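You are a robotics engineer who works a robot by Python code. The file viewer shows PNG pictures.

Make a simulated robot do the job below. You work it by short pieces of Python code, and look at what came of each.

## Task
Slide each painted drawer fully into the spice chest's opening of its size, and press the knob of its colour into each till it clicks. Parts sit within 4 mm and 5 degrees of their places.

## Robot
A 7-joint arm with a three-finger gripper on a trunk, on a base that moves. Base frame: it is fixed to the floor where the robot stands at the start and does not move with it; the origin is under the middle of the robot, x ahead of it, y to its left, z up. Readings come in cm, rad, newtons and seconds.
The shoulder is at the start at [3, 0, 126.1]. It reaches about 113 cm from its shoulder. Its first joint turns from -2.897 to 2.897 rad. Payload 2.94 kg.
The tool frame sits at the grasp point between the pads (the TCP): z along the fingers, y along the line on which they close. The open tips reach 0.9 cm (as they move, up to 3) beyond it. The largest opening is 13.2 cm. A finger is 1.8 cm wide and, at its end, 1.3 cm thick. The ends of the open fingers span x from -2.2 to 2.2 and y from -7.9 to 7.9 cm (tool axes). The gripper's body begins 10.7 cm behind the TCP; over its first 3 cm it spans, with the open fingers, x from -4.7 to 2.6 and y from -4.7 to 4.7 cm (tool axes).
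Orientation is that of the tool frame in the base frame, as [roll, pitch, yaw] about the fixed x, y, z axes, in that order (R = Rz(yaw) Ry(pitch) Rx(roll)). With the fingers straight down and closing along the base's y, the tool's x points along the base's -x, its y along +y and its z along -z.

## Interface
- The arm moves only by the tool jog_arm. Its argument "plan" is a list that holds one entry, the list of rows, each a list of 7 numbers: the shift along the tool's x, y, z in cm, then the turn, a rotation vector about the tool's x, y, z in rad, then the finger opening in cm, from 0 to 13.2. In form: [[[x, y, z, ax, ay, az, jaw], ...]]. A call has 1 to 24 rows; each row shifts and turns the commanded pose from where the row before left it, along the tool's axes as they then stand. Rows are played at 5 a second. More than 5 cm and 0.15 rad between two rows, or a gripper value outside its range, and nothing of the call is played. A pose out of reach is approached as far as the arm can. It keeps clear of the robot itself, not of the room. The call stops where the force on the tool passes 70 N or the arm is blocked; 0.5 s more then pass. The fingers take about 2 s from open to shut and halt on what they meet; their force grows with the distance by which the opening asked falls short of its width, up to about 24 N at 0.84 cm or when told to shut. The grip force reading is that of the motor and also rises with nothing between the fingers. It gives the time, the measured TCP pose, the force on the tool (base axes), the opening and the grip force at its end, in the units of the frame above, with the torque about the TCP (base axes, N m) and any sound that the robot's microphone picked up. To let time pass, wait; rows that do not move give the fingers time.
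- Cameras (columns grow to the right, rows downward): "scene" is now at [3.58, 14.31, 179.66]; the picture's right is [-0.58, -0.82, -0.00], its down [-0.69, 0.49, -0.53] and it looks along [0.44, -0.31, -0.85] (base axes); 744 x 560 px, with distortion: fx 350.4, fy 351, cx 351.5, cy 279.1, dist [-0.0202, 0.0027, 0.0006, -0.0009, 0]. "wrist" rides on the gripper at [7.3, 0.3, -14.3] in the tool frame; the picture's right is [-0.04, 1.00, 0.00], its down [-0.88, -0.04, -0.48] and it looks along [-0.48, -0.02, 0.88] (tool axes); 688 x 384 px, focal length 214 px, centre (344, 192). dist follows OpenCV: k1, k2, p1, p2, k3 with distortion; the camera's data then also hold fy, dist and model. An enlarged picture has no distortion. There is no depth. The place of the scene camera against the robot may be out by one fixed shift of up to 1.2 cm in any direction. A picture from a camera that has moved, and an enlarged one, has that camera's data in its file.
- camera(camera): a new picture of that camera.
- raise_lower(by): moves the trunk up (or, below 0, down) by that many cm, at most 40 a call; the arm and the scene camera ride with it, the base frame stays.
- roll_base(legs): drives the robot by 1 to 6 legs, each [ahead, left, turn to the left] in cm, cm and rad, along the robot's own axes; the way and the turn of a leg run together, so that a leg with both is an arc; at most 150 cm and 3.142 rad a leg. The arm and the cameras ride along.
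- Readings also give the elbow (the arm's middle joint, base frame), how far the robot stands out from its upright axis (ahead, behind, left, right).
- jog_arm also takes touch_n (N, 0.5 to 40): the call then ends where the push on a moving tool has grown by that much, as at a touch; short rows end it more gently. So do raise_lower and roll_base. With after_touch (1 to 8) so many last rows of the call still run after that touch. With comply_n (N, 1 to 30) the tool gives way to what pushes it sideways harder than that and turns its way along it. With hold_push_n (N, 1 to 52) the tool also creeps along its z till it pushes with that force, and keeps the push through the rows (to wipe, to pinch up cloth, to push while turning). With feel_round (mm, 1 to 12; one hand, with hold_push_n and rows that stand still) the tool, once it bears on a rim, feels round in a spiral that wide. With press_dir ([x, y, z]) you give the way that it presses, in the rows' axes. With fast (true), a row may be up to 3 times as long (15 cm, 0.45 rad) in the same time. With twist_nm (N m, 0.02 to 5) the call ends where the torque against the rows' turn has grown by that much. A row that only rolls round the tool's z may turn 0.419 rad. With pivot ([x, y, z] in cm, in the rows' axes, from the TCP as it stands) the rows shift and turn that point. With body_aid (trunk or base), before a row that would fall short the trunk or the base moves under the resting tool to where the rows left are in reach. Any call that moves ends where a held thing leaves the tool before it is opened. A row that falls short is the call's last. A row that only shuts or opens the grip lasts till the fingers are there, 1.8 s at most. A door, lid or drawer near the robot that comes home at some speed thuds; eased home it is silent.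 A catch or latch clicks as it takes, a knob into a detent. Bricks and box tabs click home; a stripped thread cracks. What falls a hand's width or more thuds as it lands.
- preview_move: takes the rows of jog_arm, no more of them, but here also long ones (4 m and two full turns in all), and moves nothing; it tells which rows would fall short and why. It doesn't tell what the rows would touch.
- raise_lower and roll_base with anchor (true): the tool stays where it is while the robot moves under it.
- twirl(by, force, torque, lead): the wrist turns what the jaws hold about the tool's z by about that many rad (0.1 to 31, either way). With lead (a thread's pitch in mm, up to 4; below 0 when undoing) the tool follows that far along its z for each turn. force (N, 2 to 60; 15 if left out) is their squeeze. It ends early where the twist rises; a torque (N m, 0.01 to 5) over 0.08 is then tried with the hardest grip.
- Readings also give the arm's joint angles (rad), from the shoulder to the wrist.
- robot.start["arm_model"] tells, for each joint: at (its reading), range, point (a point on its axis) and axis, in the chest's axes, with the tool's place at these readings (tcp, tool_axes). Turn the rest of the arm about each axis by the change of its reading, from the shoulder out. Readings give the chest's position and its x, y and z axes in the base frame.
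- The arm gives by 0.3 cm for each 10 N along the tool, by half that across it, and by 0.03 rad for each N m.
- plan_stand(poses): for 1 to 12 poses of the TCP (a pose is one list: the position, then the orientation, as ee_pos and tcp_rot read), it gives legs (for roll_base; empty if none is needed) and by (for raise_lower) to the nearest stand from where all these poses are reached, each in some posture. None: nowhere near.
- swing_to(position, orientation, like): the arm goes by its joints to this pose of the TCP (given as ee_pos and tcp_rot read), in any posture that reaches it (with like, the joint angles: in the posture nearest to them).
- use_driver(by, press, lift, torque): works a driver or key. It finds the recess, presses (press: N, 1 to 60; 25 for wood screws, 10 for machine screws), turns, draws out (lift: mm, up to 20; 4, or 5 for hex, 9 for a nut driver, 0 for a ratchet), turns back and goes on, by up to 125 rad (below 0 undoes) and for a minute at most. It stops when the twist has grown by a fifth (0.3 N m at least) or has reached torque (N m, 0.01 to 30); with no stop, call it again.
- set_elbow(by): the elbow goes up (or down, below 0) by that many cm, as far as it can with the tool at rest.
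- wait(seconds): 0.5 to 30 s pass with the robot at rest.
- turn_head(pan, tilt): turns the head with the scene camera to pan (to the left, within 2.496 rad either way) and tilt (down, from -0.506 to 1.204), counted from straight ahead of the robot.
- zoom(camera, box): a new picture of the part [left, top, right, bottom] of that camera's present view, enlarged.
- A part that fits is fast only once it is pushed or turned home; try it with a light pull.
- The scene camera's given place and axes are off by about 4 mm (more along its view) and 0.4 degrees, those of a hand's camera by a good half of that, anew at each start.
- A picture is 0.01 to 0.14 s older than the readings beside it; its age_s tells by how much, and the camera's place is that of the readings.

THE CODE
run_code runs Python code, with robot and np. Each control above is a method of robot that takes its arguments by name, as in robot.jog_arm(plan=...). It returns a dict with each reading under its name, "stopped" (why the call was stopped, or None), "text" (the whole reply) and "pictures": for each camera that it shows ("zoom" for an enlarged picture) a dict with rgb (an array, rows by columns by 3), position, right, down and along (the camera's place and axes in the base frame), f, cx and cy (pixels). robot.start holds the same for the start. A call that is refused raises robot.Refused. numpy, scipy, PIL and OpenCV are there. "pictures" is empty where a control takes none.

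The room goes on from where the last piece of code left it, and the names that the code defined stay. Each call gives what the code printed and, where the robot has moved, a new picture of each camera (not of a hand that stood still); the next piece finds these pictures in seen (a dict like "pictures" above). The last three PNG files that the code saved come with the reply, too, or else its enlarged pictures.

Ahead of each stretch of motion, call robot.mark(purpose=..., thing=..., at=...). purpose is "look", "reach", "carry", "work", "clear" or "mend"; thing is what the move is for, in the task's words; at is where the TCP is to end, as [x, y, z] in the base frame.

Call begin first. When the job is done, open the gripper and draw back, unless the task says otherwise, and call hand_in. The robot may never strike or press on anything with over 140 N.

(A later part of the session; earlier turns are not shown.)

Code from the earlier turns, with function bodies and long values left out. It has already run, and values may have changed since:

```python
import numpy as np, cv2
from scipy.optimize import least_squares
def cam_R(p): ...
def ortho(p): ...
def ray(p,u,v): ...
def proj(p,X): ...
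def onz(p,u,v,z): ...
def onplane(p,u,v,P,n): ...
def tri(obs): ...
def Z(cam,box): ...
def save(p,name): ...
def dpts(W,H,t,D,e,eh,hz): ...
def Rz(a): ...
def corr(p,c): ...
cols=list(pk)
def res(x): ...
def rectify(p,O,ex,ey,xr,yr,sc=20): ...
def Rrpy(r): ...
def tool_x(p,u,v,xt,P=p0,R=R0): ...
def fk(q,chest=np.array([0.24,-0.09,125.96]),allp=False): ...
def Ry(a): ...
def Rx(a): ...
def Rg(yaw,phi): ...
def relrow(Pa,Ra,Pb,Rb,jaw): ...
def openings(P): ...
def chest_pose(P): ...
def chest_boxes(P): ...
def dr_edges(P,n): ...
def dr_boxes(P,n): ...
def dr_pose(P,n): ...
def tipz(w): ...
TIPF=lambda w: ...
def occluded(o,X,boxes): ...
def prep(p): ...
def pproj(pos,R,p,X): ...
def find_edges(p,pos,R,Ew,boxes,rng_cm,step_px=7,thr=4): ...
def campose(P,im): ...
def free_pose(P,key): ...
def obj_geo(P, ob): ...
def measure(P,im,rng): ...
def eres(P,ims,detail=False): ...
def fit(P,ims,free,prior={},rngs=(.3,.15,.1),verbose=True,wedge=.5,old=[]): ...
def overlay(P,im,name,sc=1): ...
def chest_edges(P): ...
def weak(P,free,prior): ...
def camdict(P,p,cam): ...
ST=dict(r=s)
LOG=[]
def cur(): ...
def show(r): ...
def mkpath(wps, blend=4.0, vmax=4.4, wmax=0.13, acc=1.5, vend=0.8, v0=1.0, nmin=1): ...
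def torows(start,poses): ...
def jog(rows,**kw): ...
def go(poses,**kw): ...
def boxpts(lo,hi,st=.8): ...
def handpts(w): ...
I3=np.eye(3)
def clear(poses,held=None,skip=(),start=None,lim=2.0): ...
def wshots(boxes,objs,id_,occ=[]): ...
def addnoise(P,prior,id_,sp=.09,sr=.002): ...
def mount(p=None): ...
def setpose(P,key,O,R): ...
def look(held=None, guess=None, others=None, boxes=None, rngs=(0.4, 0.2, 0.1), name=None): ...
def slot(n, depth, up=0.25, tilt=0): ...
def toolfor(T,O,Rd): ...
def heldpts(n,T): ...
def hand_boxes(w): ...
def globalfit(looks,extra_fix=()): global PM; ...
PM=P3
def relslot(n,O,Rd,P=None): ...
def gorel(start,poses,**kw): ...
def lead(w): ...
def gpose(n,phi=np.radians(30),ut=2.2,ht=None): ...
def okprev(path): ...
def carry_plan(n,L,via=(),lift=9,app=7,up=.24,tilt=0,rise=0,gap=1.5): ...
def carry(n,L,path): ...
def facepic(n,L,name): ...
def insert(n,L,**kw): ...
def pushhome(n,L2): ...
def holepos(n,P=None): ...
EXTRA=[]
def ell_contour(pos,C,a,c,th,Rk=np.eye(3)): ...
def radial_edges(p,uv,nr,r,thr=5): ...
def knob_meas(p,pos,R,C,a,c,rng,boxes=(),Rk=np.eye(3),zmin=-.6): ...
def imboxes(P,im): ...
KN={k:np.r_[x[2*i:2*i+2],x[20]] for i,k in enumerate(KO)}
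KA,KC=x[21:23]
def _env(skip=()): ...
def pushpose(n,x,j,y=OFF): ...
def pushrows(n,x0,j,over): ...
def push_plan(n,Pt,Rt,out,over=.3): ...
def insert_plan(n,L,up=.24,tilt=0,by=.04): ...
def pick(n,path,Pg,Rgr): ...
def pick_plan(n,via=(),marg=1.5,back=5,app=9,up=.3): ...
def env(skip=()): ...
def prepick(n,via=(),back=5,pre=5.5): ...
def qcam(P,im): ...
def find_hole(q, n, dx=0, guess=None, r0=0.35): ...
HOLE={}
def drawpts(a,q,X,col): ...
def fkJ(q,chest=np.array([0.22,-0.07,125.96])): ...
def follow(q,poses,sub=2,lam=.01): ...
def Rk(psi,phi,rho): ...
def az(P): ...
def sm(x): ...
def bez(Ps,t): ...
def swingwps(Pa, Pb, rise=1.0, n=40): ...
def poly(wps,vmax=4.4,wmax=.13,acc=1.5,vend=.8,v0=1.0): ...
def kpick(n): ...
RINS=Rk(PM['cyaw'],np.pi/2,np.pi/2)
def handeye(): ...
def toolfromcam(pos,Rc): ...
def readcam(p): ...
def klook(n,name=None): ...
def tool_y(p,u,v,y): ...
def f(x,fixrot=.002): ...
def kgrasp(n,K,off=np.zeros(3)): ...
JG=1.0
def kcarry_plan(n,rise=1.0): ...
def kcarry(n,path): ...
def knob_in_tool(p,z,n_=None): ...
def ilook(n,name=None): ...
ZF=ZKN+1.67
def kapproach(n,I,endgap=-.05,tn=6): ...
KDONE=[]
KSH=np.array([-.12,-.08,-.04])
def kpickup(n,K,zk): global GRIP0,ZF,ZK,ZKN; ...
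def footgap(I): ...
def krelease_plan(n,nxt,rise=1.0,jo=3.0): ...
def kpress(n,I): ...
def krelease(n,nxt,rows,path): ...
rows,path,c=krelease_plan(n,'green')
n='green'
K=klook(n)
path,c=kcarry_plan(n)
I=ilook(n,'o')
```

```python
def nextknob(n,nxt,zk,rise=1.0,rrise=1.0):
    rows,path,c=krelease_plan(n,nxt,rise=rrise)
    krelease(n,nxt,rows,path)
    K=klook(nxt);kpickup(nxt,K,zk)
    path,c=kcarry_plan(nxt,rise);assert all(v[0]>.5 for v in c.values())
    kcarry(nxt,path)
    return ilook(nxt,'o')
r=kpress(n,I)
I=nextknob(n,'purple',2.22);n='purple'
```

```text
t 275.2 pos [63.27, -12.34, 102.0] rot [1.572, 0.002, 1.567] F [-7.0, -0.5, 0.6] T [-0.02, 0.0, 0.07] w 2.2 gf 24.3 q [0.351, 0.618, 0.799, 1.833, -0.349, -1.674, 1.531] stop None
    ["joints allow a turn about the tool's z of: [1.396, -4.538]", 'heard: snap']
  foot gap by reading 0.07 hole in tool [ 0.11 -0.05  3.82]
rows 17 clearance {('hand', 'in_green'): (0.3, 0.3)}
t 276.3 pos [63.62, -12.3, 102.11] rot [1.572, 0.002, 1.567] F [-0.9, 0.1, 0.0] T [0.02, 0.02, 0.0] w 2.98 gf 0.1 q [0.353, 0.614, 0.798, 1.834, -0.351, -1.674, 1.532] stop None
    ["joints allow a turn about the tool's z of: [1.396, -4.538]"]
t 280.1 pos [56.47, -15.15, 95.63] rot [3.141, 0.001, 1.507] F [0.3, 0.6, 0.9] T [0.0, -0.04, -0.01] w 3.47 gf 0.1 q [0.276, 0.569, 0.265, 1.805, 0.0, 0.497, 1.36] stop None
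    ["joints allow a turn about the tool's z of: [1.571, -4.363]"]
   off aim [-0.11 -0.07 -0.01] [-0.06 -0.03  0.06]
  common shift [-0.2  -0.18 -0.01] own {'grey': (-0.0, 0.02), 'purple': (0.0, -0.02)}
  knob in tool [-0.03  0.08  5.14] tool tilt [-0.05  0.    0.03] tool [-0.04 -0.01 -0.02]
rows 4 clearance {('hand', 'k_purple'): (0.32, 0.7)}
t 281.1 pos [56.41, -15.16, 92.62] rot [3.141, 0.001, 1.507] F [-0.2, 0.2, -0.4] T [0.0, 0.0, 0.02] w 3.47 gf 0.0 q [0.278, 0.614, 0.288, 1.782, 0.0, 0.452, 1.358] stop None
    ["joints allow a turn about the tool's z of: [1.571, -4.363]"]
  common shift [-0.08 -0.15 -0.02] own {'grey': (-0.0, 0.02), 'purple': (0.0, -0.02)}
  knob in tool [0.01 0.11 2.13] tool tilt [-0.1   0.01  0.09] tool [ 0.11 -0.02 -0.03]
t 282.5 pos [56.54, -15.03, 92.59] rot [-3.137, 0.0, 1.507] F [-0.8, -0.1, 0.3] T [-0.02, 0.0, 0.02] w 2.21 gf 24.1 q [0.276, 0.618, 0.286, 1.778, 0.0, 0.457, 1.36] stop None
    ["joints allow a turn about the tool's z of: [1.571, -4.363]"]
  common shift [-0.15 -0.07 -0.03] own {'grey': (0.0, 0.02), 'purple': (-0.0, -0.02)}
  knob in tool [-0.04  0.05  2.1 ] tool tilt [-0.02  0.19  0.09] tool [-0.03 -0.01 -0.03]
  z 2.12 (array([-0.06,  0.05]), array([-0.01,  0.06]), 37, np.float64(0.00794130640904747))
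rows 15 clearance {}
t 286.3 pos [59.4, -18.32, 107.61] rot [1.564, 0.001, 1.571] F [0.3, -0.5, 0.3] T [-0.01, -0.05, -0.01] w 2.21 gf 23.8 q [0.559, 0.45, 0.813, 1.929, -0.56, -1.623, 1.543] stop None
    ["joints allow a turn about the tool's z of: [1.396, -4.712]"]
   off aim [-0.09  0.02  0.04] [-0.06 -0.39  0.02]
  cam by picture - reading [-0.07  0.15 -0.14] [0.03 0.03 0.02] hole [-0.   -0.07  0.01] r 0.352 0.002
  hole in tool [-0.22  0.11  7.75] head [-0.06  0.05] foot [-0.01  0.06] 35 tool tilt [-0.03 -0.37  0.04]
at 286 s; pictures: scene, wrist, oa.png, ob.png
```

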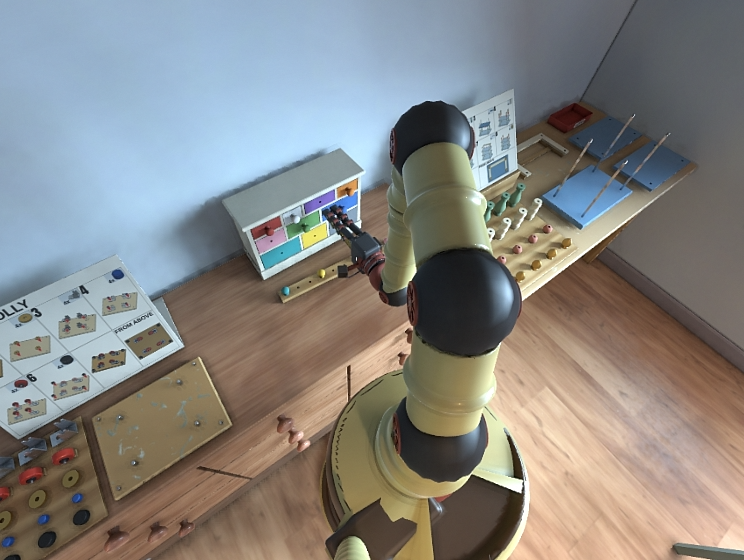

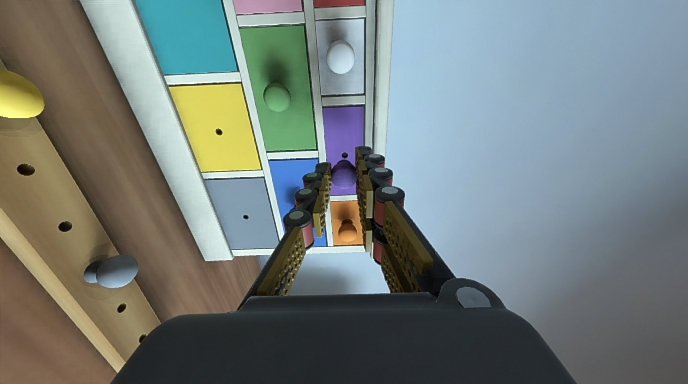

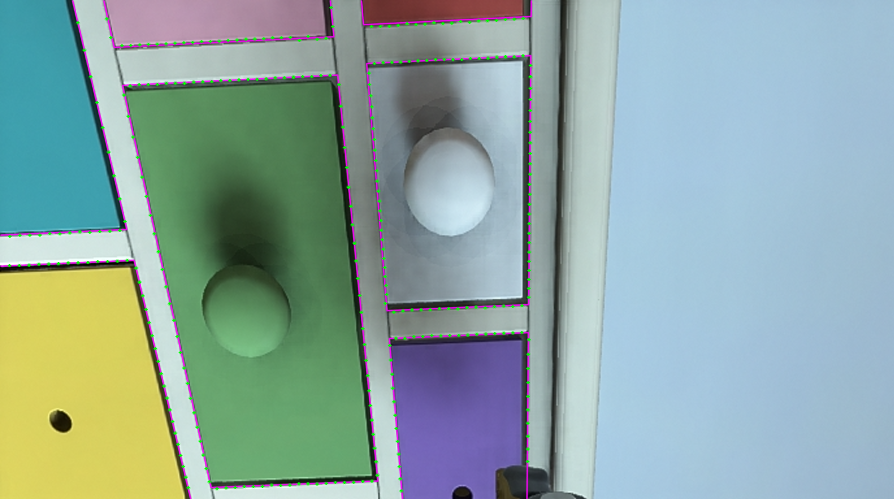

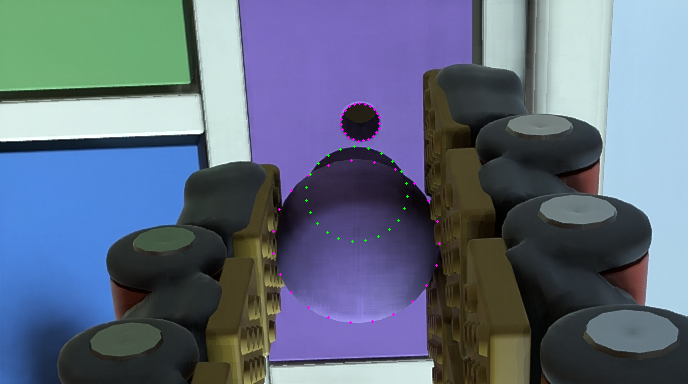

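```python
r=kpress(n,I)
I=nextknob(n,'pink',2.15);n='pink'
```

```text
t 289.4 pos [63.34, -18.46, 107.72] rot [1.572, -0.004, 1.574] F [-5.8, 2.1, 2.1] T [-0.01, -0.08, 0.0] w 2.21 gf 24.0 q [0.506, 0.48, 0.773, 1.866, -0.508, -1.553, 1.587] stop None
    ["joints allow a turn about the tool's z of: [1.396, -4.712]", 'heard: snap']
  foot gap by reading -0.04 hole in tool [ 0.04 -0.09  3.75]
rows 18 clearance {('hand', 'ctop'): (0.88, 0.0), ('hand', 'in_purple'): (0.26, 0.3)}
t 291.2 pos [63.35, -18.48, 107.75] rot [1.576, 0.002, 1.573] F [-0.3, 0.7, -0.3] T [-0.03, -0.03, 0.0] w 2.96 gf 0.1 q [0.508, 0.424, 0.848, 1.824, -0.51, -1.529, 1.592] stop None
    ["joints allow a turn about the tool's z of: [1.396, -4.712]"]
t 295.3 pos [55.24, -34.92, 95.47] rot [3.138, -0.003, 1.503] F [-0.1, 0.4, -1.4] T [0.0, -0.03, -0.02] w 3.47 gf 0.1 q [0.595, 0.649, 0.309, 1.545, 0.01, 0.632, 1.037] stop None
    ["joints allow a turn about the tool's z of: [1.92, -4.014]"]
   off aim [-0.05  0.13 -0.17] [ 0.16 -0.22 -0.17]
  common shift [-0.15 -0.02 -0.  ] own {'pink': (-0.0, -0.0)}
  knob in tool [-0.05 -0.    4.97] tool tilt [ 0.21 -0.25 -0.18] tool [ 0.01 -0.04 -0.02]
rows 4 clearance {('hand', 'k_pink'): (0.37, 1.0)}
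t 296.4 pos [55.34, -34.91, 92.74] rot [-3.141, 0.003, 1.503] F [-0.9, 0.4, -0.2] T [-0.01, 0.04, 0.03] w 3.47 gf 0.0 q [0.59, 0.691, 0.325, 1.524, -0.005, 0.597, 1.052] stop None
    ["joints allow a turn about the tool's z of: [1.92, -4.014]"]
  common shift [-0.18 -0.09  0.01] own {'pink': (-0.0, -0.0)}
  knob in tool [-0.08 -0.05  2.25] tool tilt [-0.15  0.1  -0.13] tool [-0.06 -0.07  0.  ]
t 297.2 pos [55.09, -34.97, 92.82] rot [-3.141, 0.003, 1.503] F [-1.3, 0.1, 0.0] T [-0.03, 0.02, 0.03] w 2.22 gf 23.8 q [0.592, 0.689, 0.325, 1.525, -0.005, 0.597, 1.051] stop None
    ["joints allow a turn about the tool's z of: [1.92, -4.014]"]
  common shift [-0.26 -0.1   0.02] own {'pink': (-0.0, -0.0)}
  knob in tool [-0.    0.04  2.26] tool tilt [-0.17  0.12 -0.15] tool [ 0.02 -0.09 -0.06]
  z 2.26 (array([-0.01,  0.05]), array([0.05, 0.06]), 36, np.float64(0.008621445170161316))
rows 16 clearance {}
t 302.0 pos [59.62, -2.05, 102.06] rot [1.572, 0.005, 1.574] F [0.2, -0.6, -0.3] T [0.0, -0.01, 0.05] w 2.21 gf 23.7 q [0.072, 0.391, 1.136, 1.754, -0.075, -1.712, 1.559] stop None
    ["joints allow a turn about the tool's z of: [1.396, -4.538]"]
   off aim [ 0.13 -0.18  0.14] [-0.29  0.07  0.2 ]
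  cam by picture - reading [-0.06  0.11 -0.07] [0.05 0.03 0.02] hole [-0.   -0.07  0.03] r 0.351 0.003
  hole in tool [0.08 0.12 7.56] head [-0.01  0.05] foot [0.04 0.06] 35 tool tilt [-0.17  0.13  0.19]
at 302 s; pictures: scene, wrist, oa.png, ob.png
```

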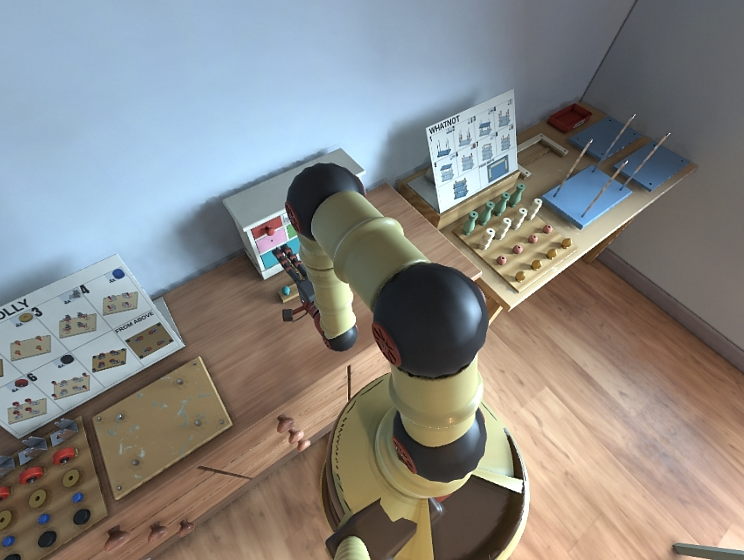

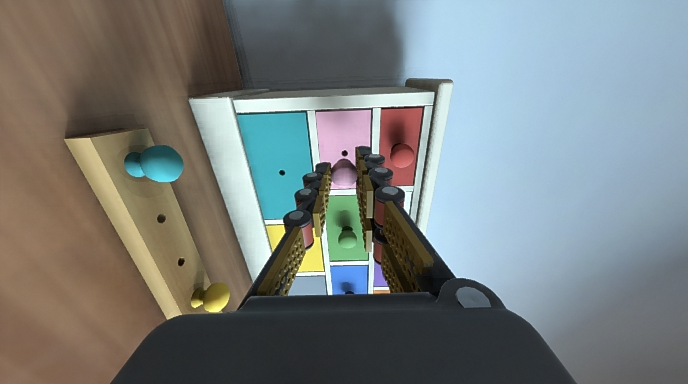

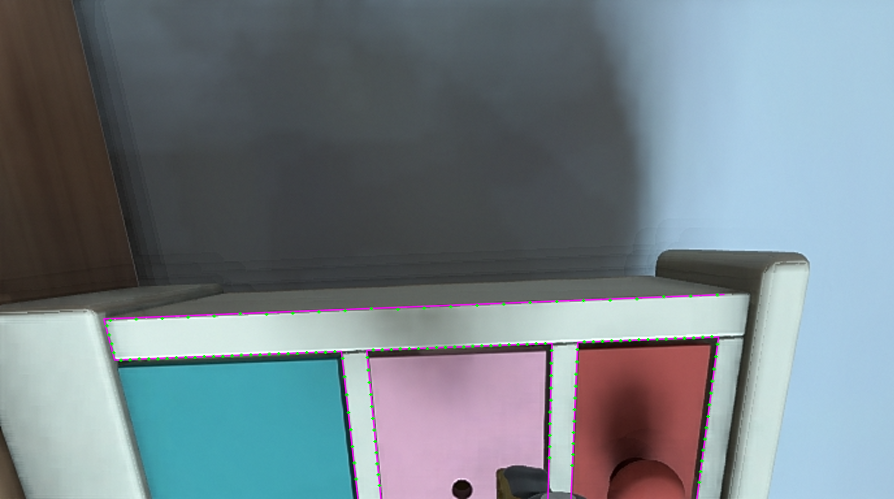

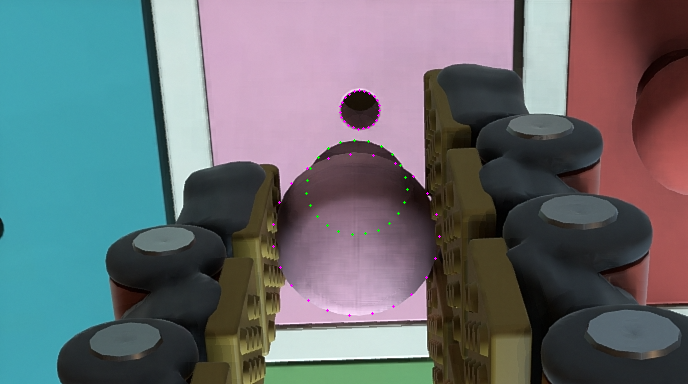

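```python
zh=Z('scene',[260,250,400,360]);q=camdict(PM,zh,'scene');P,R=cur();a=np.array(zh['rgb'],np.uint8).copy()
Wc=P-R[:,2]*26.8;d=Wc-q['position'];d/=np.linalg.norm(d);e1=np.cross(d,[0,0,1]);e1/=np.linalg.norm(e1);e2=np.cross(d,e1);an=np.linspace(0,2*np.pi,50)
for rad in(4,5,6): drawpts(a,q,Wc+rad*(np.cos(an)[:,None]*e1+np.sin(an)[:,None]*e2),(255,0,255))
save(a,'zh.png')
r=kpress(n,I)
rows,path,c=krelease_plan(n,'teal')
krelease(n,'teal',rows,path)
n='teal';K=klook(n);kpickup(n,K,2.15)
for rise in(1,3,4.5):
    path,c=kcarry_plan(n,rise)
print(follow(ST['r']['joint angles'],path)[::3]);print(np.array([p[0] for p in path]))
```

```text
t 304.9 pos [63.17, -1.93, 101.99] rot [1.567, -0.004, 1.573] F [-6.3, -1.1, 3.9] T [0.0, -0.05, -0.04] w 2.21 gf 24.0 q [0.059, 0.424, 1.096, 1.688, -0.061, -1.644, 1.571] stop None
    ["joints allow a turn about the tool's z of: [1.396, -4.538]", 'heard: snap']
  foot gap by reading -0.01 hole in tool [ 0.12 -0.05  3.92]
rows 17 clearance {('hand', 'in_pink'): (0.3, 0.0)}
t 305.8 pos [63.24, -1.76, 101.84] rot [1.567, -0.004, 1.573] F [0.3, -0.8, -0.2] T [0.0, 0.01, -0.03] w 2.98 gf 0.0 q [0.059, 0.422, 1.1, 1.691, -0.059, -1.648, 1.571] stop None
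    ["joints allow a turn about the tool's z of: [1.396, -4.538]"]
t 309.8 pos [57.48, 0.84, 95.66] rot [-3.14, -0.002, 1.501] F [-0.5, 0.3, -1.1] T [0.02, -0.03, -0.04] w 3.48 gf 0.0 q [-0.01, 0.464, 0.436, 1.731, 0.007, 0.506, 1.644] stop None
    ["joints allow a turn about the tool's z of: [1.222, -4.538]"]
   off aim [-0.14 -0.05  0.02] [ 0.12  0.08 -0.28]
  common shift [-0.12 -0.06 -0.03] own {'yellow': (-0.01, 0.02), 'teal': (0.01, -0.02)}
  knob in tool [0.06 0.18 5.2 ] tool tilt [ 0.17  0.08 -0.22] tool [-0.02 -0.01 -0.01]
rows 4 clearance {('hand', 'k_teal'): (0.39, 0.7)}
t 311.0 pos [57.77, 0.85, 92.57] rot [-3.138, 0.0, 1.501] F [0.2, -0.2, 0.3] T [-0.04, 0.0, 0.01] w 3.48 gf 0.1 q [-0.014, 0.517, 0.457, 1.702, 0.005, 0.464, 1.648] stop None
    ["joints allow a turn about the tool's z of: [1.222, -4.538]"]
  common shift [-0.04 -0.18  0.01] own {'teal': (-0.0, -0.0)}
  knob in tool [-0.04 -0.01  2.09] tool tilt [ 0.05  0.18 -0.2 ] tool [-0.05 -0.02  0.  ]
t 312.4 pos [57.72, 0.85, 92.59] rot [3.141, 0.007, 1.513] F [0.2, 0.1, -0.2] T [0.03, 0.05, 0.0] w 2.19 gf 23.8 q [-0.017, 0.513, 0.459, 1.705, -0.012, 0.457, 1.658] stop None
    ["joints allow a turn about the tool's z of: [1.222, -4.538]"]
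  common shift [-0.04 -0.17  0.02] own {'teal': (-0.0, -0.0)}
  knob in tool [-0.02  0.05  2.1 ] tool tilt [-0.39 -0.06  0.35] tool [-0.06 -0.01  0.01]
  z 2.09 (array([-0.02,  0.05]), array([0.04, 0.05]), 35, np.float64(0.008855679262053327))
rows 15 clearance {}
rows 15 clearance {}
rows 15 clearance {}
[[-0.02  0.52  0.45  1.69 -0.01  0.48  1.65  0.  ]
 [-0.01  0.35  0.51  1.85  0.01  0.2   1.63  0.  ]
 [ 0.01  0.18  0.7   2.   -0.   -0.34  1.62  0.  ]
 [ 0.04  0.19  0.91  2.01 -0.01 -0.94  1.59  0.  ]
 [ 0.11  0.37  1.13  1.8  -0.1  -1.5   1.57  0.  ]
 [ 0.13  0.56  1.21  1.56 -0.14 -1.75  1.55  0.  ]]
[[57.72  0.85 93.26]
 [57.71  0.85 94.89]
 [57.6   0.8  95.65]
 [57.42  0.61 96.52]
 [57.2   0.31 97.22]
 [56.99 -0.07 97.76]
 [56.79 -0.53 98.13]
 [56.63 -1.02 98.33]
 [56.54 -1.54 98.38]
 [56.54 -2.06 98.28]
 [56.66 -2.56 98.02]
 [56.91 -3.01 97.62]
 [57.32 -3.39 97.08]
 [57.82 -3.64 96.5 ]
 [58.29 -3.78 96.  ]
 [59.   -3.87 95.31]
 [59.49 -3.89 94.86]]
at 312 s; pictures: scene, wrist, zh.png
```

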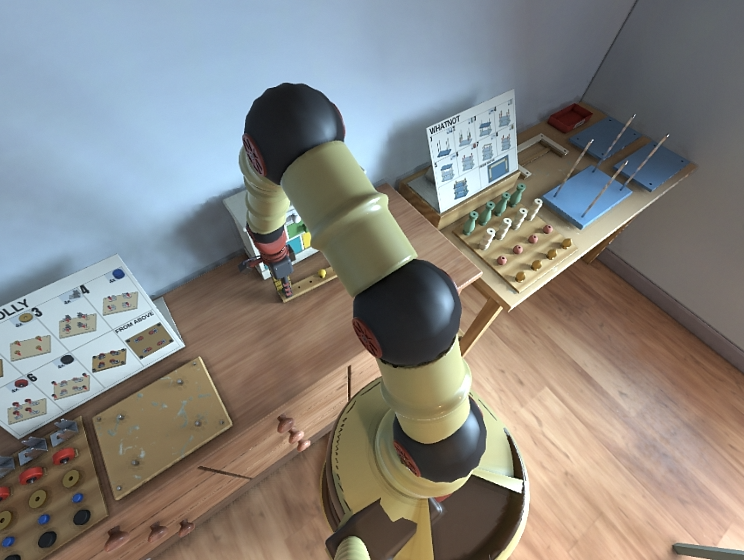

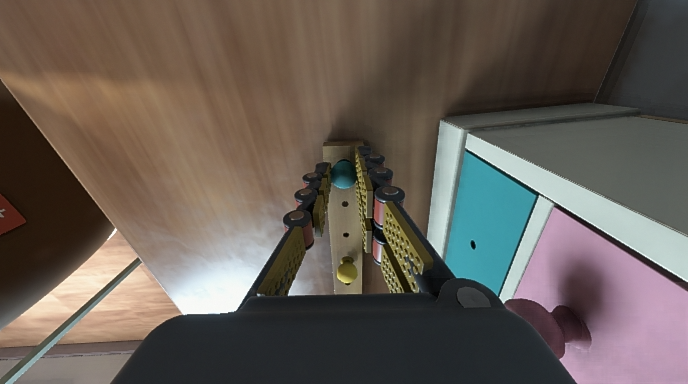

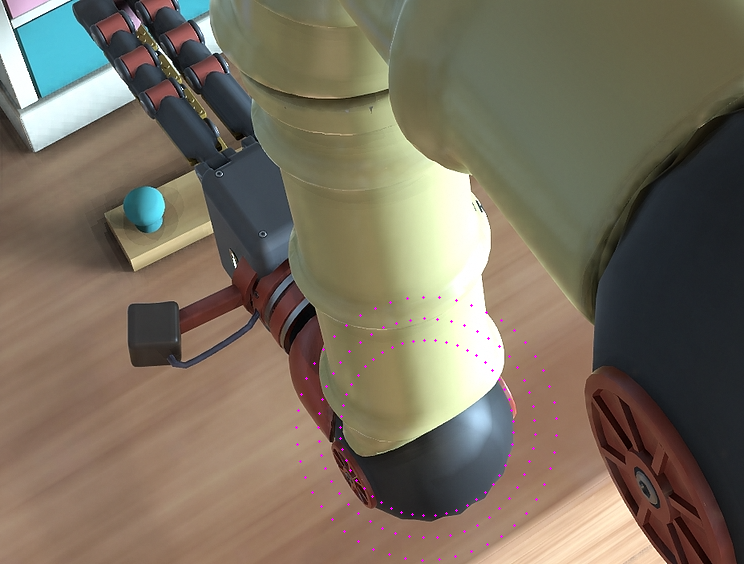

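```python
path,c=kcarry_plan(n,2.0);assert all(v[0]>.5 for v in c.values())
kcarry(n,path)
I=ilook(n,'o')
```

```text
rows 15 clearance {}
t 316.3 pos [59.2, -3.86, 94.89] rot [1.57, -0.005, 1.563] F [0.1, 0.6, -0.3] T [-0.02, -0.01, 0.0] w 2.19 gf 24.2 q [0.126, 0.581, 1.185, 1.574, -0.122, -1.775, 1.552] stop None
    ["joints allow a turn about the tool's z of: [1.396, -4.538]"]
   off aim [-0.29  0.03  0.03] [ 0.29 -0.05 -0.43]
  cam by picture - reading [0.01 0.11 0.06] [ 0.03 -0.01  0.05] hole [-0.   -0.08  0.15] r 0.353 0.004
  hole in tool [-0.04  0.01  7.91] head [-0.02  0.05] foot [0.04 0.05] 36 tool tilt [ 0.3  -0.06 -0.36]
at 316 s; pictures: scene, wrist, oa.png, ob.png
```

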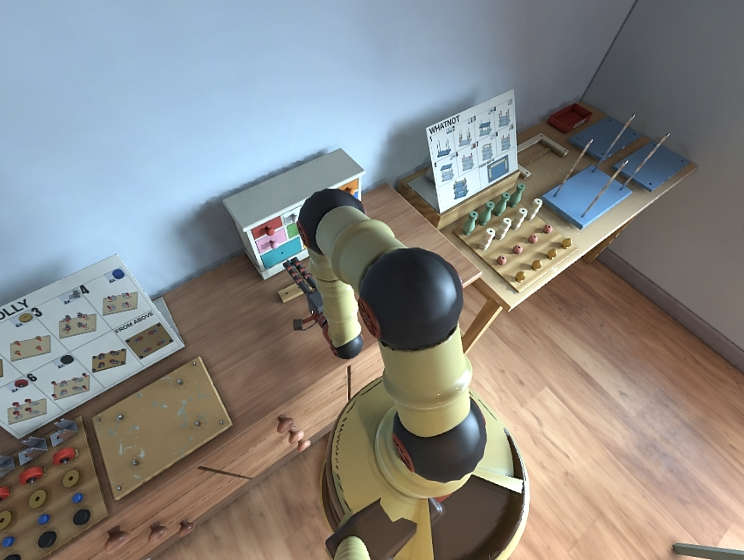

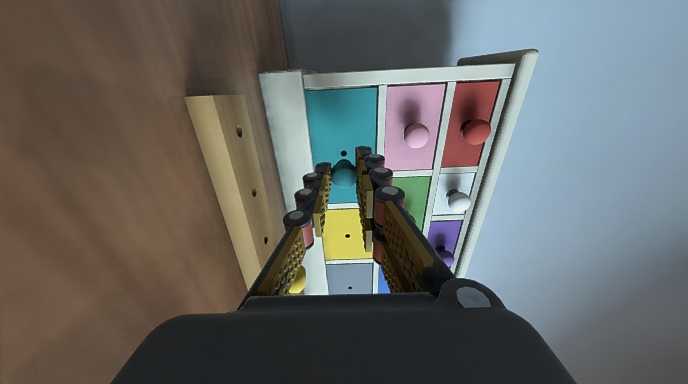

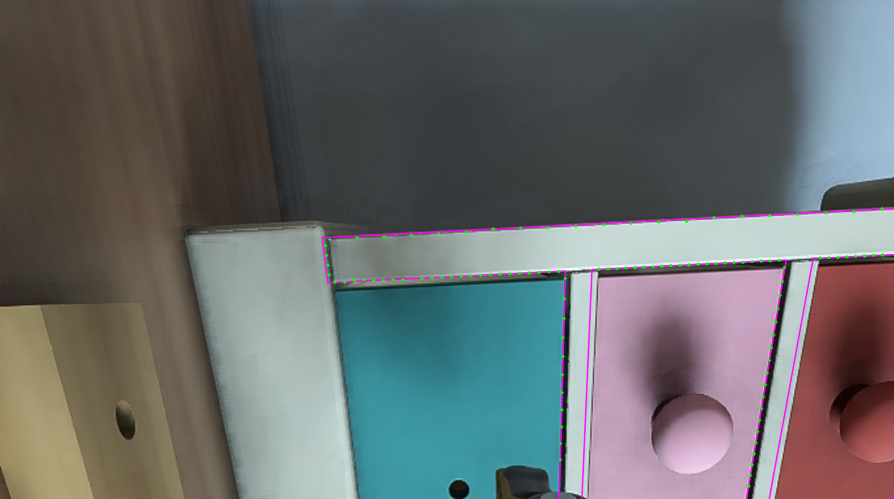

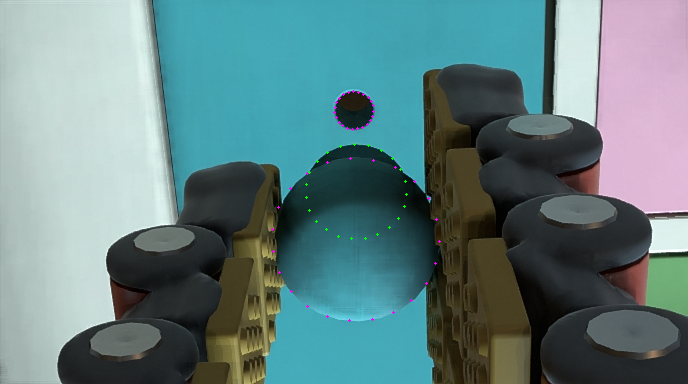

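```python
r=kpress(n,I)
I=nextknob(n,'yellow',2.15,rise=2.0,rrise=2.5);n='yellow'
```

```text
t 319.8 pos [63.38, -3.89, 94.98] rot [1.572, 0.005, 1.573] F [-3.3, -0.2, 1.8] T [0.01, -0.09, 0.01] w 2.19 gf 23.9 q [0.12, 0.606, 1.136, 1.517, -0.124, -1.689, 1.555] stop stopped in row 11: the force on the tool changed by as much as was asked; the commanded pose now lies on the row's line, as far along as the tool got
    ["joints allow a turn about the tool's z of: [1.396, -4.538]", 'heard: snap', "stopped in row 11: the force on the tool changed by as much as was asked; the commanded pose now lies on the row's line, as far along as the tool got"]
  foot gap by reading -0.05 hole in tool [0.06 0.06 3.71]
rows 17 clearance {('hand', 'in_teal'): (0.29, 0.0)}
t 320.6 pos [63.34, -3.84, 94.98] rot [1.572, 0.005, 1.573] F [0.7, -0.5, 0.9] T [-0.01, 0.0, 0.01] w 2.98 gf 0.0 q [0.122, 0.604, 1.134, 1.518, -0.124, -1.689, 1.553] stop None
    ['mean force: [-0.88, 0.26, 0.79]', "joints allow a turn about the tool's z of: [1.396, -4.538]"]
t 324.8 pos [56.86, -11.33, 95.51] rot [-3.139, -0.006, 1.502] F [0.2, 0.0, 0.1] T [0.01, 0.03, 0.01] w 3.48 gf 0.0 q [0.211, 0.492, 0.405, 1.731, 0.012, 0.513, 1.417] stop None
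    ["joints allow a turn about the tool's z of: [1.571, -4.363]"]
   off aim [ 0.01 -0.23 -0.13] [ 0.35  0.13 -0.23]
  common shift [-0.14 -0.17 -0.04] own {'yellow': (0.0, -0.02), 'grey': (-0.0, 0.02)}
  knob in tool [ 0.12 -0.01  5.03] tool tilt [ 0.32  0.12 -0.21] tool [-0.01 -0.03 -0.04]
rows 4 clearance {('hand', 'k_yellow'): (0.39, 3.0)}
t 326.0 pos [56.69, -11.02, 92.59] rot [3.136, -0.002, 1.511] F [0.1, -1.0, 0.3] T [0.0, -0.03, -0.03] w 3.48 gf 0.1 q [0.206, 0.532, 0.429, 1.717, 0.005, 0.456, 1.419] stop None
    ["joints allow a turn about the tool's z of: [1.571, -4.363]"]
  common shift [-0.11 -0.14  0.01] own {'yellow': (-0.0, -0.0)}
  knob in tool [-0.06  0.08  2.13] tool tilt [ 0.12 -0.24  0.28] tool [ 0.08 -0.08  0.03]
t 327.3 pos [56.83, -11.11, 92.58] rot [3.138, -0.002, 1.511] F [1.0, -0.5, 2.3] T [0.02, -0.02, -0.01] w 2.19 gf 23.3 q [0.206, 0.534, 0.428, 1.714, 0.005, 0.459, 1.419] stop None
    ["joints allow a turn about the tool's z of: [1.571, -4.363]"]
  common shift [-0.1  -0.16  0.02] own {'yellow': (-0.0, -0.0)}
  knob in tool [-0.03  0.05  2.11] tool tilt [ 0.08 -0.16  0.35] tool [-0.01 -0.04  0.03]
  z 2.12 (array([-0.04,  0.05]), array([0.01, 0.05]), 36, np.float64(0.008624199573154688))
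rows 15 clearance {}
t 332.5 pos [59.43, -15.33, 94.9] rot [1.579, 0.003, 1.563] F [-1.0, 0.9, -0.7] T [0.03, -0.03, -0.04] w 2.19 gf 24.2 q [0.475, 0.698, 0.986, 1.637, -0.475, -1.726, 1.485] stop None
    ["joints allow a turn about the tool's z of: [1.571, -4.538]"]
   off aim [-0.06  0.08  0.07] [-0.17  0.47 -0.44]
  cam by picture - reading [-0.03  0.12  0.03] [-0.02 -0.    0.03] hole [-0.   -0.04 -0.02] r 0.352 0.004
  hole in tool [-0.14  0.05  7.71] head [-0.04  0.05] foot [0.01 0.05] 37 tool tilt [-0.16  0.43 -0.36]
at 332 s; pictures: scene, wrist, oa.png, ob.png
```

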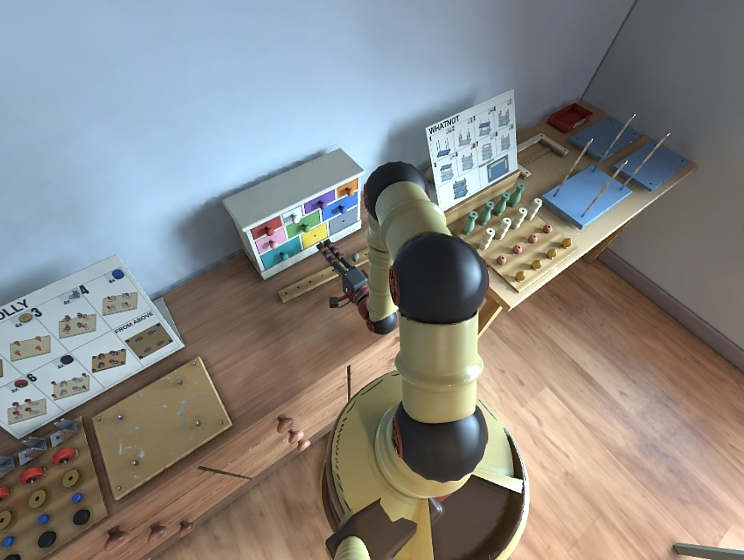

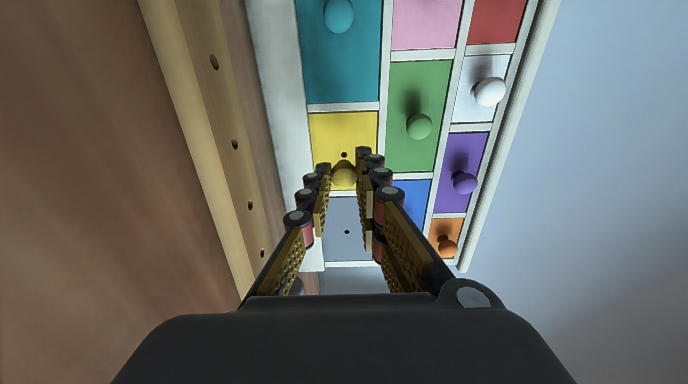

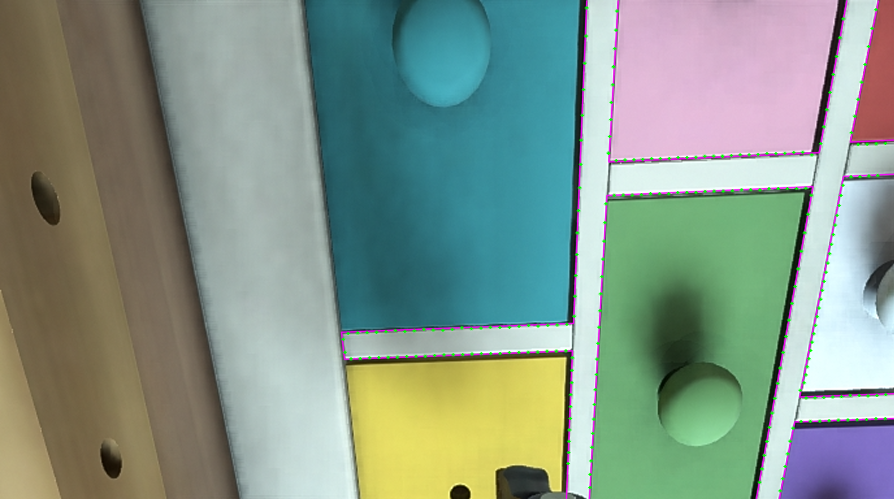

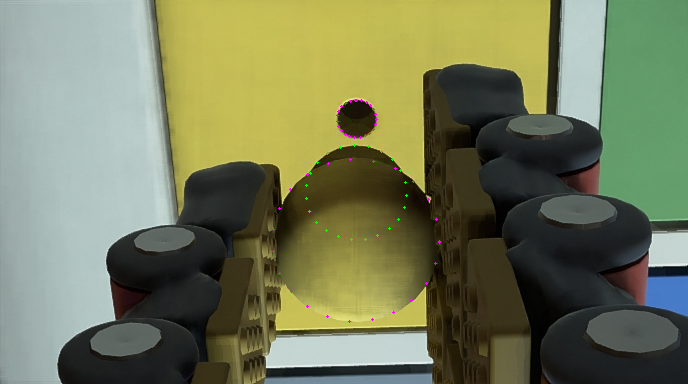

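```python
r=kpress(n,I)
I=nextknob(n,'grey',2.15,rise=2.0,rrise=2.5);n='grey'
```

```text
t 335.3 pos [63.3, -15.46, 94.9] rot [1.563, 0.001, 1.568] F [-6.6, -1.1, 0.1] T [0.01, 0.02, -0.03] w 2.19 gf 23.9 q [0.435, 0.745, 0.916, 1.592, -0.438, -1.682, 1.522] stop None
    ["joints allow a turn about the tool's z of: [1.396, -4.538]", 'heard: snap']
  foot gap by reading -0.0 hole in tool [ 0.08 -0.07  3.79]
rows 18 clearance {('hand', 'in_yellow'): (0.29, 0.0)}
t 336.2 pos [63.42, -15.33, 94.84] rot [1.566, -0.002, 1.573] F [0.7, -0.2, -0.3] T [-0.01, 0.03, 0.02] w 3.0 gf 0.0 q [0.436, 0.744, 0.916, 1.593, -0.44, -1.682, 1.522] stop None
    ["joints allow a turn about the tool's z of: [1.396, -4.538]"]
t 340.2 pos [56.2, -23.17, 95.66] rot [-3.138, 0.003, 1.506] F [0.0, 0.1, 0.7] T [-0.02, 0.0, 0.02] w 3.45 gf 0.1 q [0.414, 0.564, 0.337, 1.686, -0.002, 0.553, 1.223] stop None
    ["joints allow a turn about the tool's z of: [1.745, -4.189]"]
   off aim [ 0.14 -0.1   0.02] [-0.16  0.22  0.  ]
  common shift [-0.07 -0.08  0.  ] own {'grey': (-0.0, -0.0)}
  knob in tool [0.09 0.03 5.12] tool tilt [-0.07  0.2   0.06] tool [-0.11  0.01 -0.05]
rows 4 clearance {('hand', 'k_grey'): (0.45, 3.0)}
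t 341.4 pos [55.97, -23.09, 92.72] rot [3.141, 0.002, 1.507] F [-0.4, -0.5, -1.0] T [0.04, 0.04, -0.02] w 3.45 gf 0.0 q [0.412, 0.607, 0.358, 1.667, -0.002, 0.504, 1.223] stop None
    ["joints allow a turn about the tool's z of: [1.745, -4.189]"]
  common shift [-0.17 -0.15  0.01] own {'grey': (-0.0, -0.0)}
  knob in tool [ 0.02 -0.    2.2 ] tool tilt [-0.09 -0.05  0.08] tool [ 0.04 -0.08 -0.03]
t 342.5 pos [56.02, -22.94, 92.67] rot [3.138, 0.006, 1.505] F [-0.1, 1.0, 0.6] T [-0.02, 0.01, 0.0] w 2.22 gf 23.5 q [0.41, 0.602, 0.361, 1.674, -0.003, 0.496, 1.229] stop None
    ["joints allow a turn about the tool's z of: [1.745, -4.189]"]
  common shift [-0.14 -0.07  0.02] own {'grey': (-0.0, -0.0)}
  knob in tool [-0.05  0.05  2.19] tool tilt [-0.3  -0.19  0.03] tool [-0.04 -0.06  0.02]
  z 2.2 (array([-0.05,  0.05]), array([0.  , 0.05]), 35, np.float64(0.009779672430860357))
rows 16 clearance {('hand', 'rack'): (1.38, 15.0)}
t 346.5 pos [59.5, -26.2, 94.8] rot [1.568, -0.007, 1.573] F [0.3, 0.5, -1.0] T [0.02, 0.01, -0.04] w 2.22 gf 23.9 q [0.726, 0.766, 0.88, 1.555, -0.73, -1.623, 1.536] stop None
    ["joints allow a turn about the tool's z of: [1.396, -4.712]"]
   off aim [ 0.02 -0.17 -0.04] [ 0.4  -0.16  0.14]
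  cam by picture - reading [ 0.    0.1  -0.05] [0.02 0.01 0.03] hole [-0.   -0.07 -0.02] r 0.352 0.004
  hole in tool [0.03 0.11 7.64] head [-0.06  0.06] foot [-0.    0.05] 36 tool tilt [ 0.42 -0.21  0.18]
at 346 s; pictures: scene, wrist, oa.png, ob.png
```

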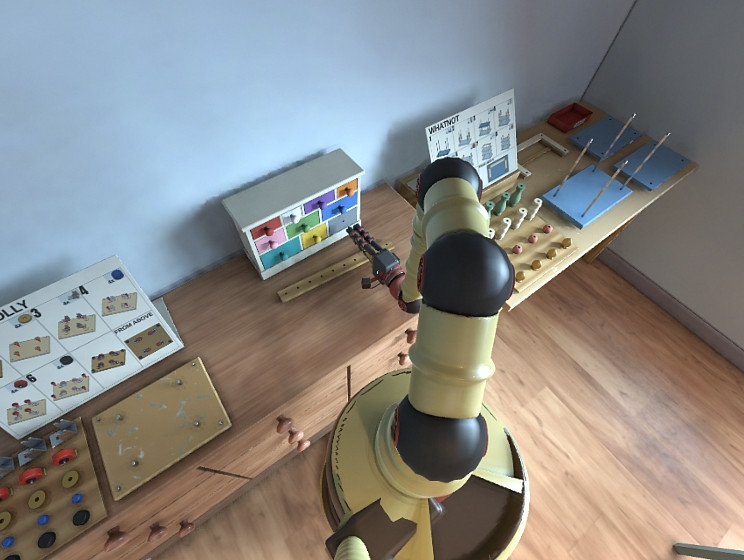

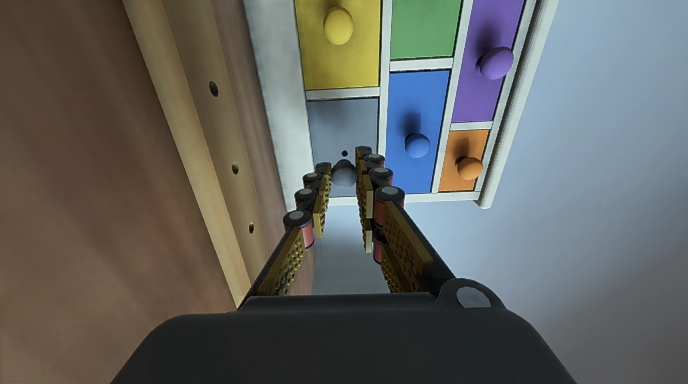

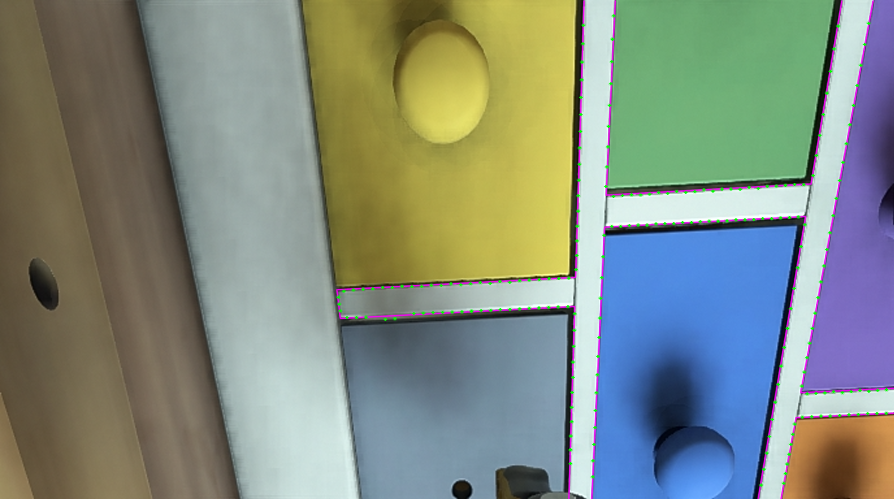

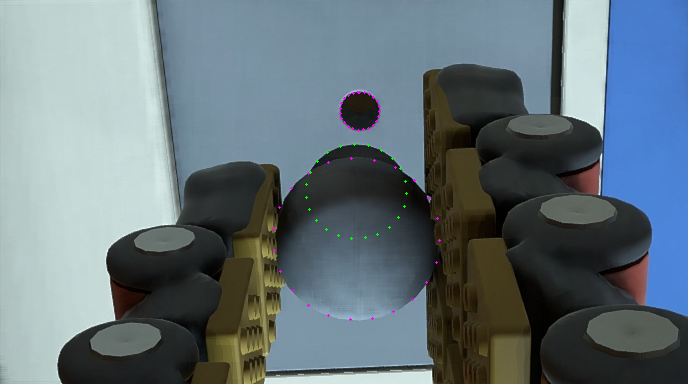

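```python
r=kpress(n,I)
P,R=cur();F=-ST['r']['wrist_force'][0]
EXTRA.append(('in_'+n,HOLE[n],I3,(-2.6,-1.15,-1.15),(0,1.15,1.15)))
rows=([[0,0,-(F-1)*.042,0,0,0,JG]] if F>=5 else [])+[[0,0,0,0,0,0,3.0]]
Re=Rk(-.15,np.radians(68),np.pi/2)
path=mkpath([(P,R,3.0),(P+[-4.5,0,0],R,3.0,2),(P+[-9,-1,7],Rk(-.07,np.radians(79),np.pi/2),7,4),(np.array([51,-29.,108]),Re,13.2)],v0=.7,vend=.7,vmax=3,acc=1)
c=clear(path,lim=1.5);assert all(v[0]>.5 or v[1]<1.5 for v in c.values()) and okprev(path)
robot.mark(purpose='clear',thing='grey knob',at=[51.,-29.,108.])
r=jog(rows);r=go(path)
za=Z('scene',[240,185,320,270]);zb=Z('scene',[295,165,375,250]);zc=Z('wrist',[170,20,560,260])
save(za,'za.png');save(zb,'zb.png');save(zc,'zc.png')
```

```text
t 349.2 pos [63.22, -26.01, 94.86] rot [1.574, -0.003, 1.57] F [-4.3, -1.3, 1.2] T [0.02, -0.1, -0.03] w 2.22 gf 23.9 q [0.663, 0.785, 0.846, 1.511, -0.663, -1.574, 1.571] stop None
    ["joints allow a turn about the tool's z of: [1.396, -4.712]", 'heard: snap']
  foot gap by reading -0.0 hole in tool [-0.01  0.    3.86]
rows 10 clearance {('hand', 'plinth'): (1.27, 0.0), ('hand', 'rack'): (1.34, 1.0), ('hand', 'in_grey'): (0.35, 0.3)}
t 351.1 pos [63.19, -26.06, 94.89] rot [1.574, -0.003, 1.573] F [0.1, 0.1, 0.0] T [0.0, 0.01, -0.03] w 2.94 gf 0.0 q [0.667, 0.782, 0.846, 1.513, -0.667, -1.573, 1.571] stop None
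    ['mean force: [-0.37, 0.23, 0.06]', "joints allow a turn about the tool's z of: [1.396, -4.712]"]
t 353.5 pos [51.07, -28.77, 108.03] rot [1.957, 0.007, 1.412] F [0.3, -0.5, -0.1] T [-0.02, -0.02, 0.01] w 13.19 gf 0.1 q [0.813, 0.187, 0.723, 2.098, -0.689, -1.084, 1.655] stop None
    ["joints allow a turn about the tool's z of: [1.396, -4.887]"]
   off aim [0.07 0.23 0.03] [-0.38  0.19 -0.5 ]
at 353 s; pictures: scene, wrist, za.png, zb.png, zc.png
```

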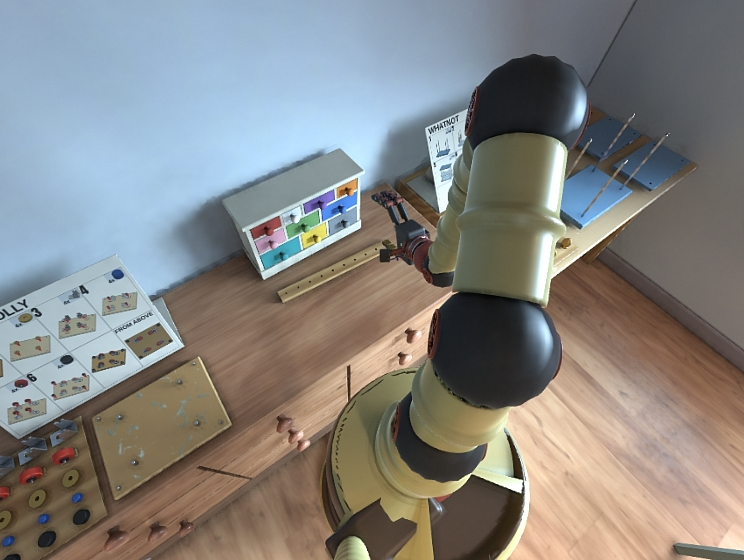

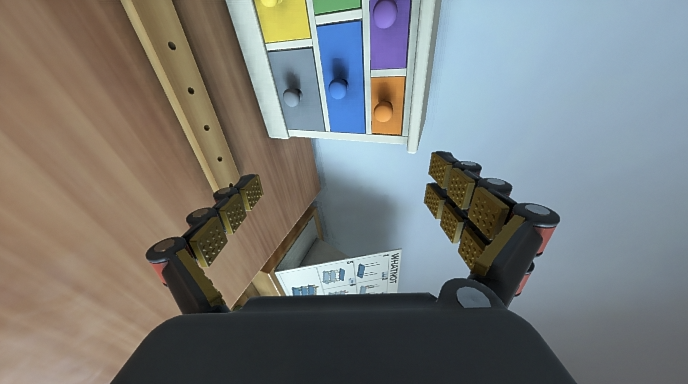

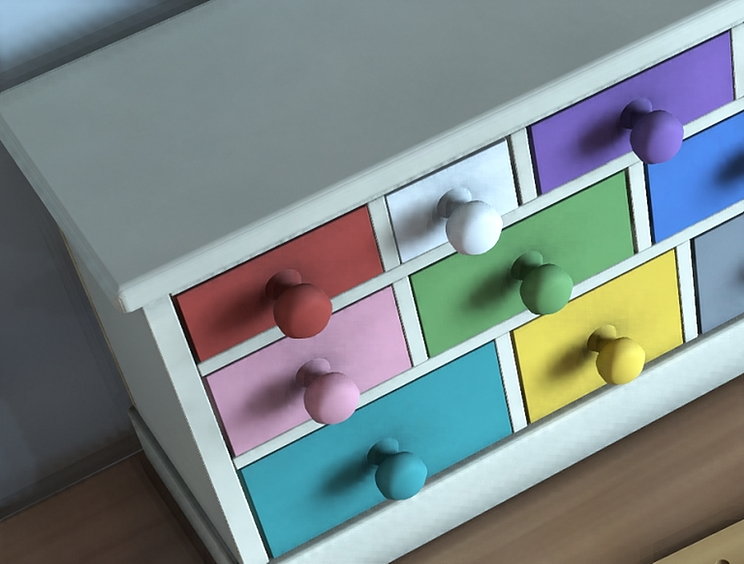

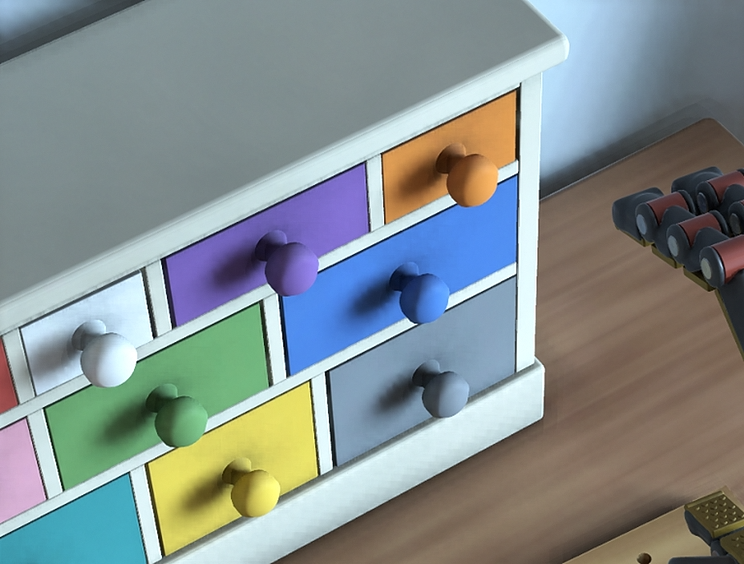

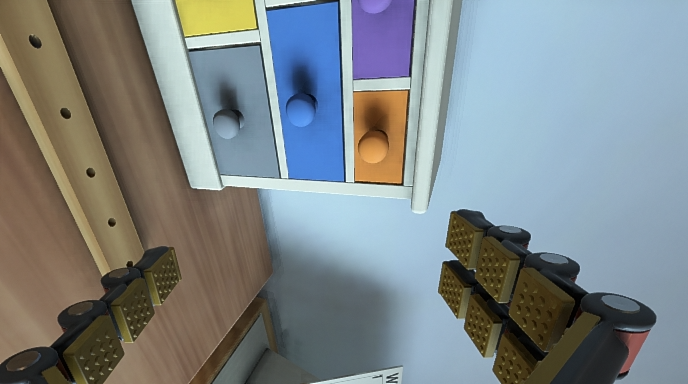

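```python
Ps=dict(PM);ims=[dict(p=p,cam='scene',objs=['chest']) for p in(za,zb)];fr=[f'cs{i}' for i in range(6)]
Ps,_=fit(Ps,ims,fr,{k:(PM[k],.001 if i<3 else .12) for i,k in enumerate(fr)},rngs=(.2,.1,.07))
Rkk=Ry(-np.pi/2)
for k in cols:
    h=holepos(k)
    for im in ims:
        pos,Rc=campose(Ps,im);x=np.array([h[0]-1.67,h[1]]);ok=True
        for rg in(.3,.15,.1):
            m=knob_meas(im['p'],pos,Rc,np.r_[x,h[2]],KA,KC,rg,Rk=Rkk,zmin=-.5)
            if not m or len(m[0])<24: ok=False;break
            th,uv,nr=m
            def f(x):
                X,_=ell_contour(pos,np.r_[x,h[2]],KA,KC,th,Rkk);u,dz=pproj(pos,Rc,im['p'],X);return ((u-uv)*nr).sum(1)*dz/im['p']['f']/.03
            x=least_squares(f,x,loss='cauchy').x
        if ok: print(k,'out of place by (x,y) cm:',np.round(x-[h[0]-1.67,h[1]],2))
overlay(Ps,ims[0],'o1.png')
print(sum('heard: snap' in l[2]['text'] for l in LOG),[x for l in LOG for x in l[2]['text'].split('\n') if x.startswith('heard') and 'snap' not in x])
```

```text
n 957 med 0.5 in 0.98
blue out of place by (x,y) cm: [-0.03 -0.06]
yellow out of place by (x,y) cm: [-0.05 -0.02]
yellow out of place by (x,y) cm: [-0.06 -0.01]
grey out of place by (x,y) cm: [-0.08 -0.05]
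red out of place by (x,y) cm: [-0.01 -0.08]
white out of place by (x,y) cm: [-0.06  0.09]
white out of place by (x,y) cm: [-0.05  0.08]
pink out of place by (x,y) cm: [-0.01 -0.08]
orange out of place by (x,y) cm: [-0.02  0.08]
green out of place by (x,y) cm: [-0.02  0.05]
green out of place by (x,y) cm: [-0.03  0.04]
purple out of place by (x,y) cm: [-0.01 -0.09]
purple out of place by (x,y) cm: [-0.01 -0.09]
teal out of place by (x,y) cm: [-0.05 -0.06]
10 []
at 353 s; pictures: o1.png
```

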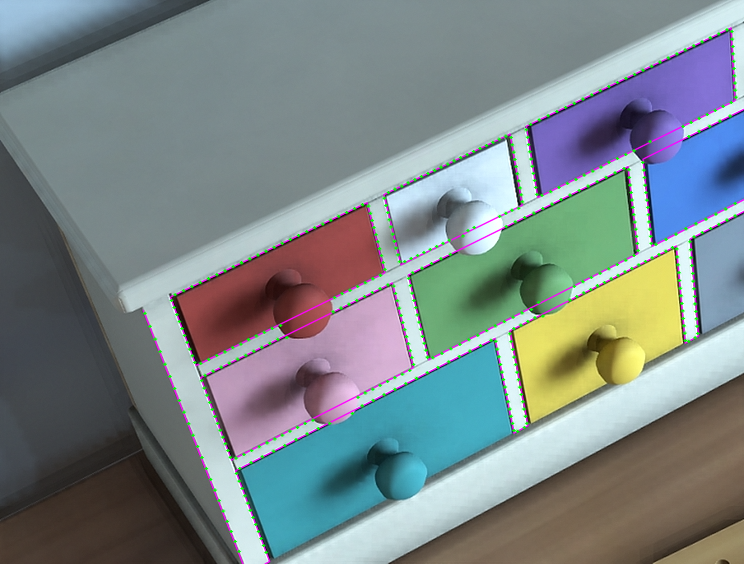

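Request:
hand_in()

```text
Handed in.
```

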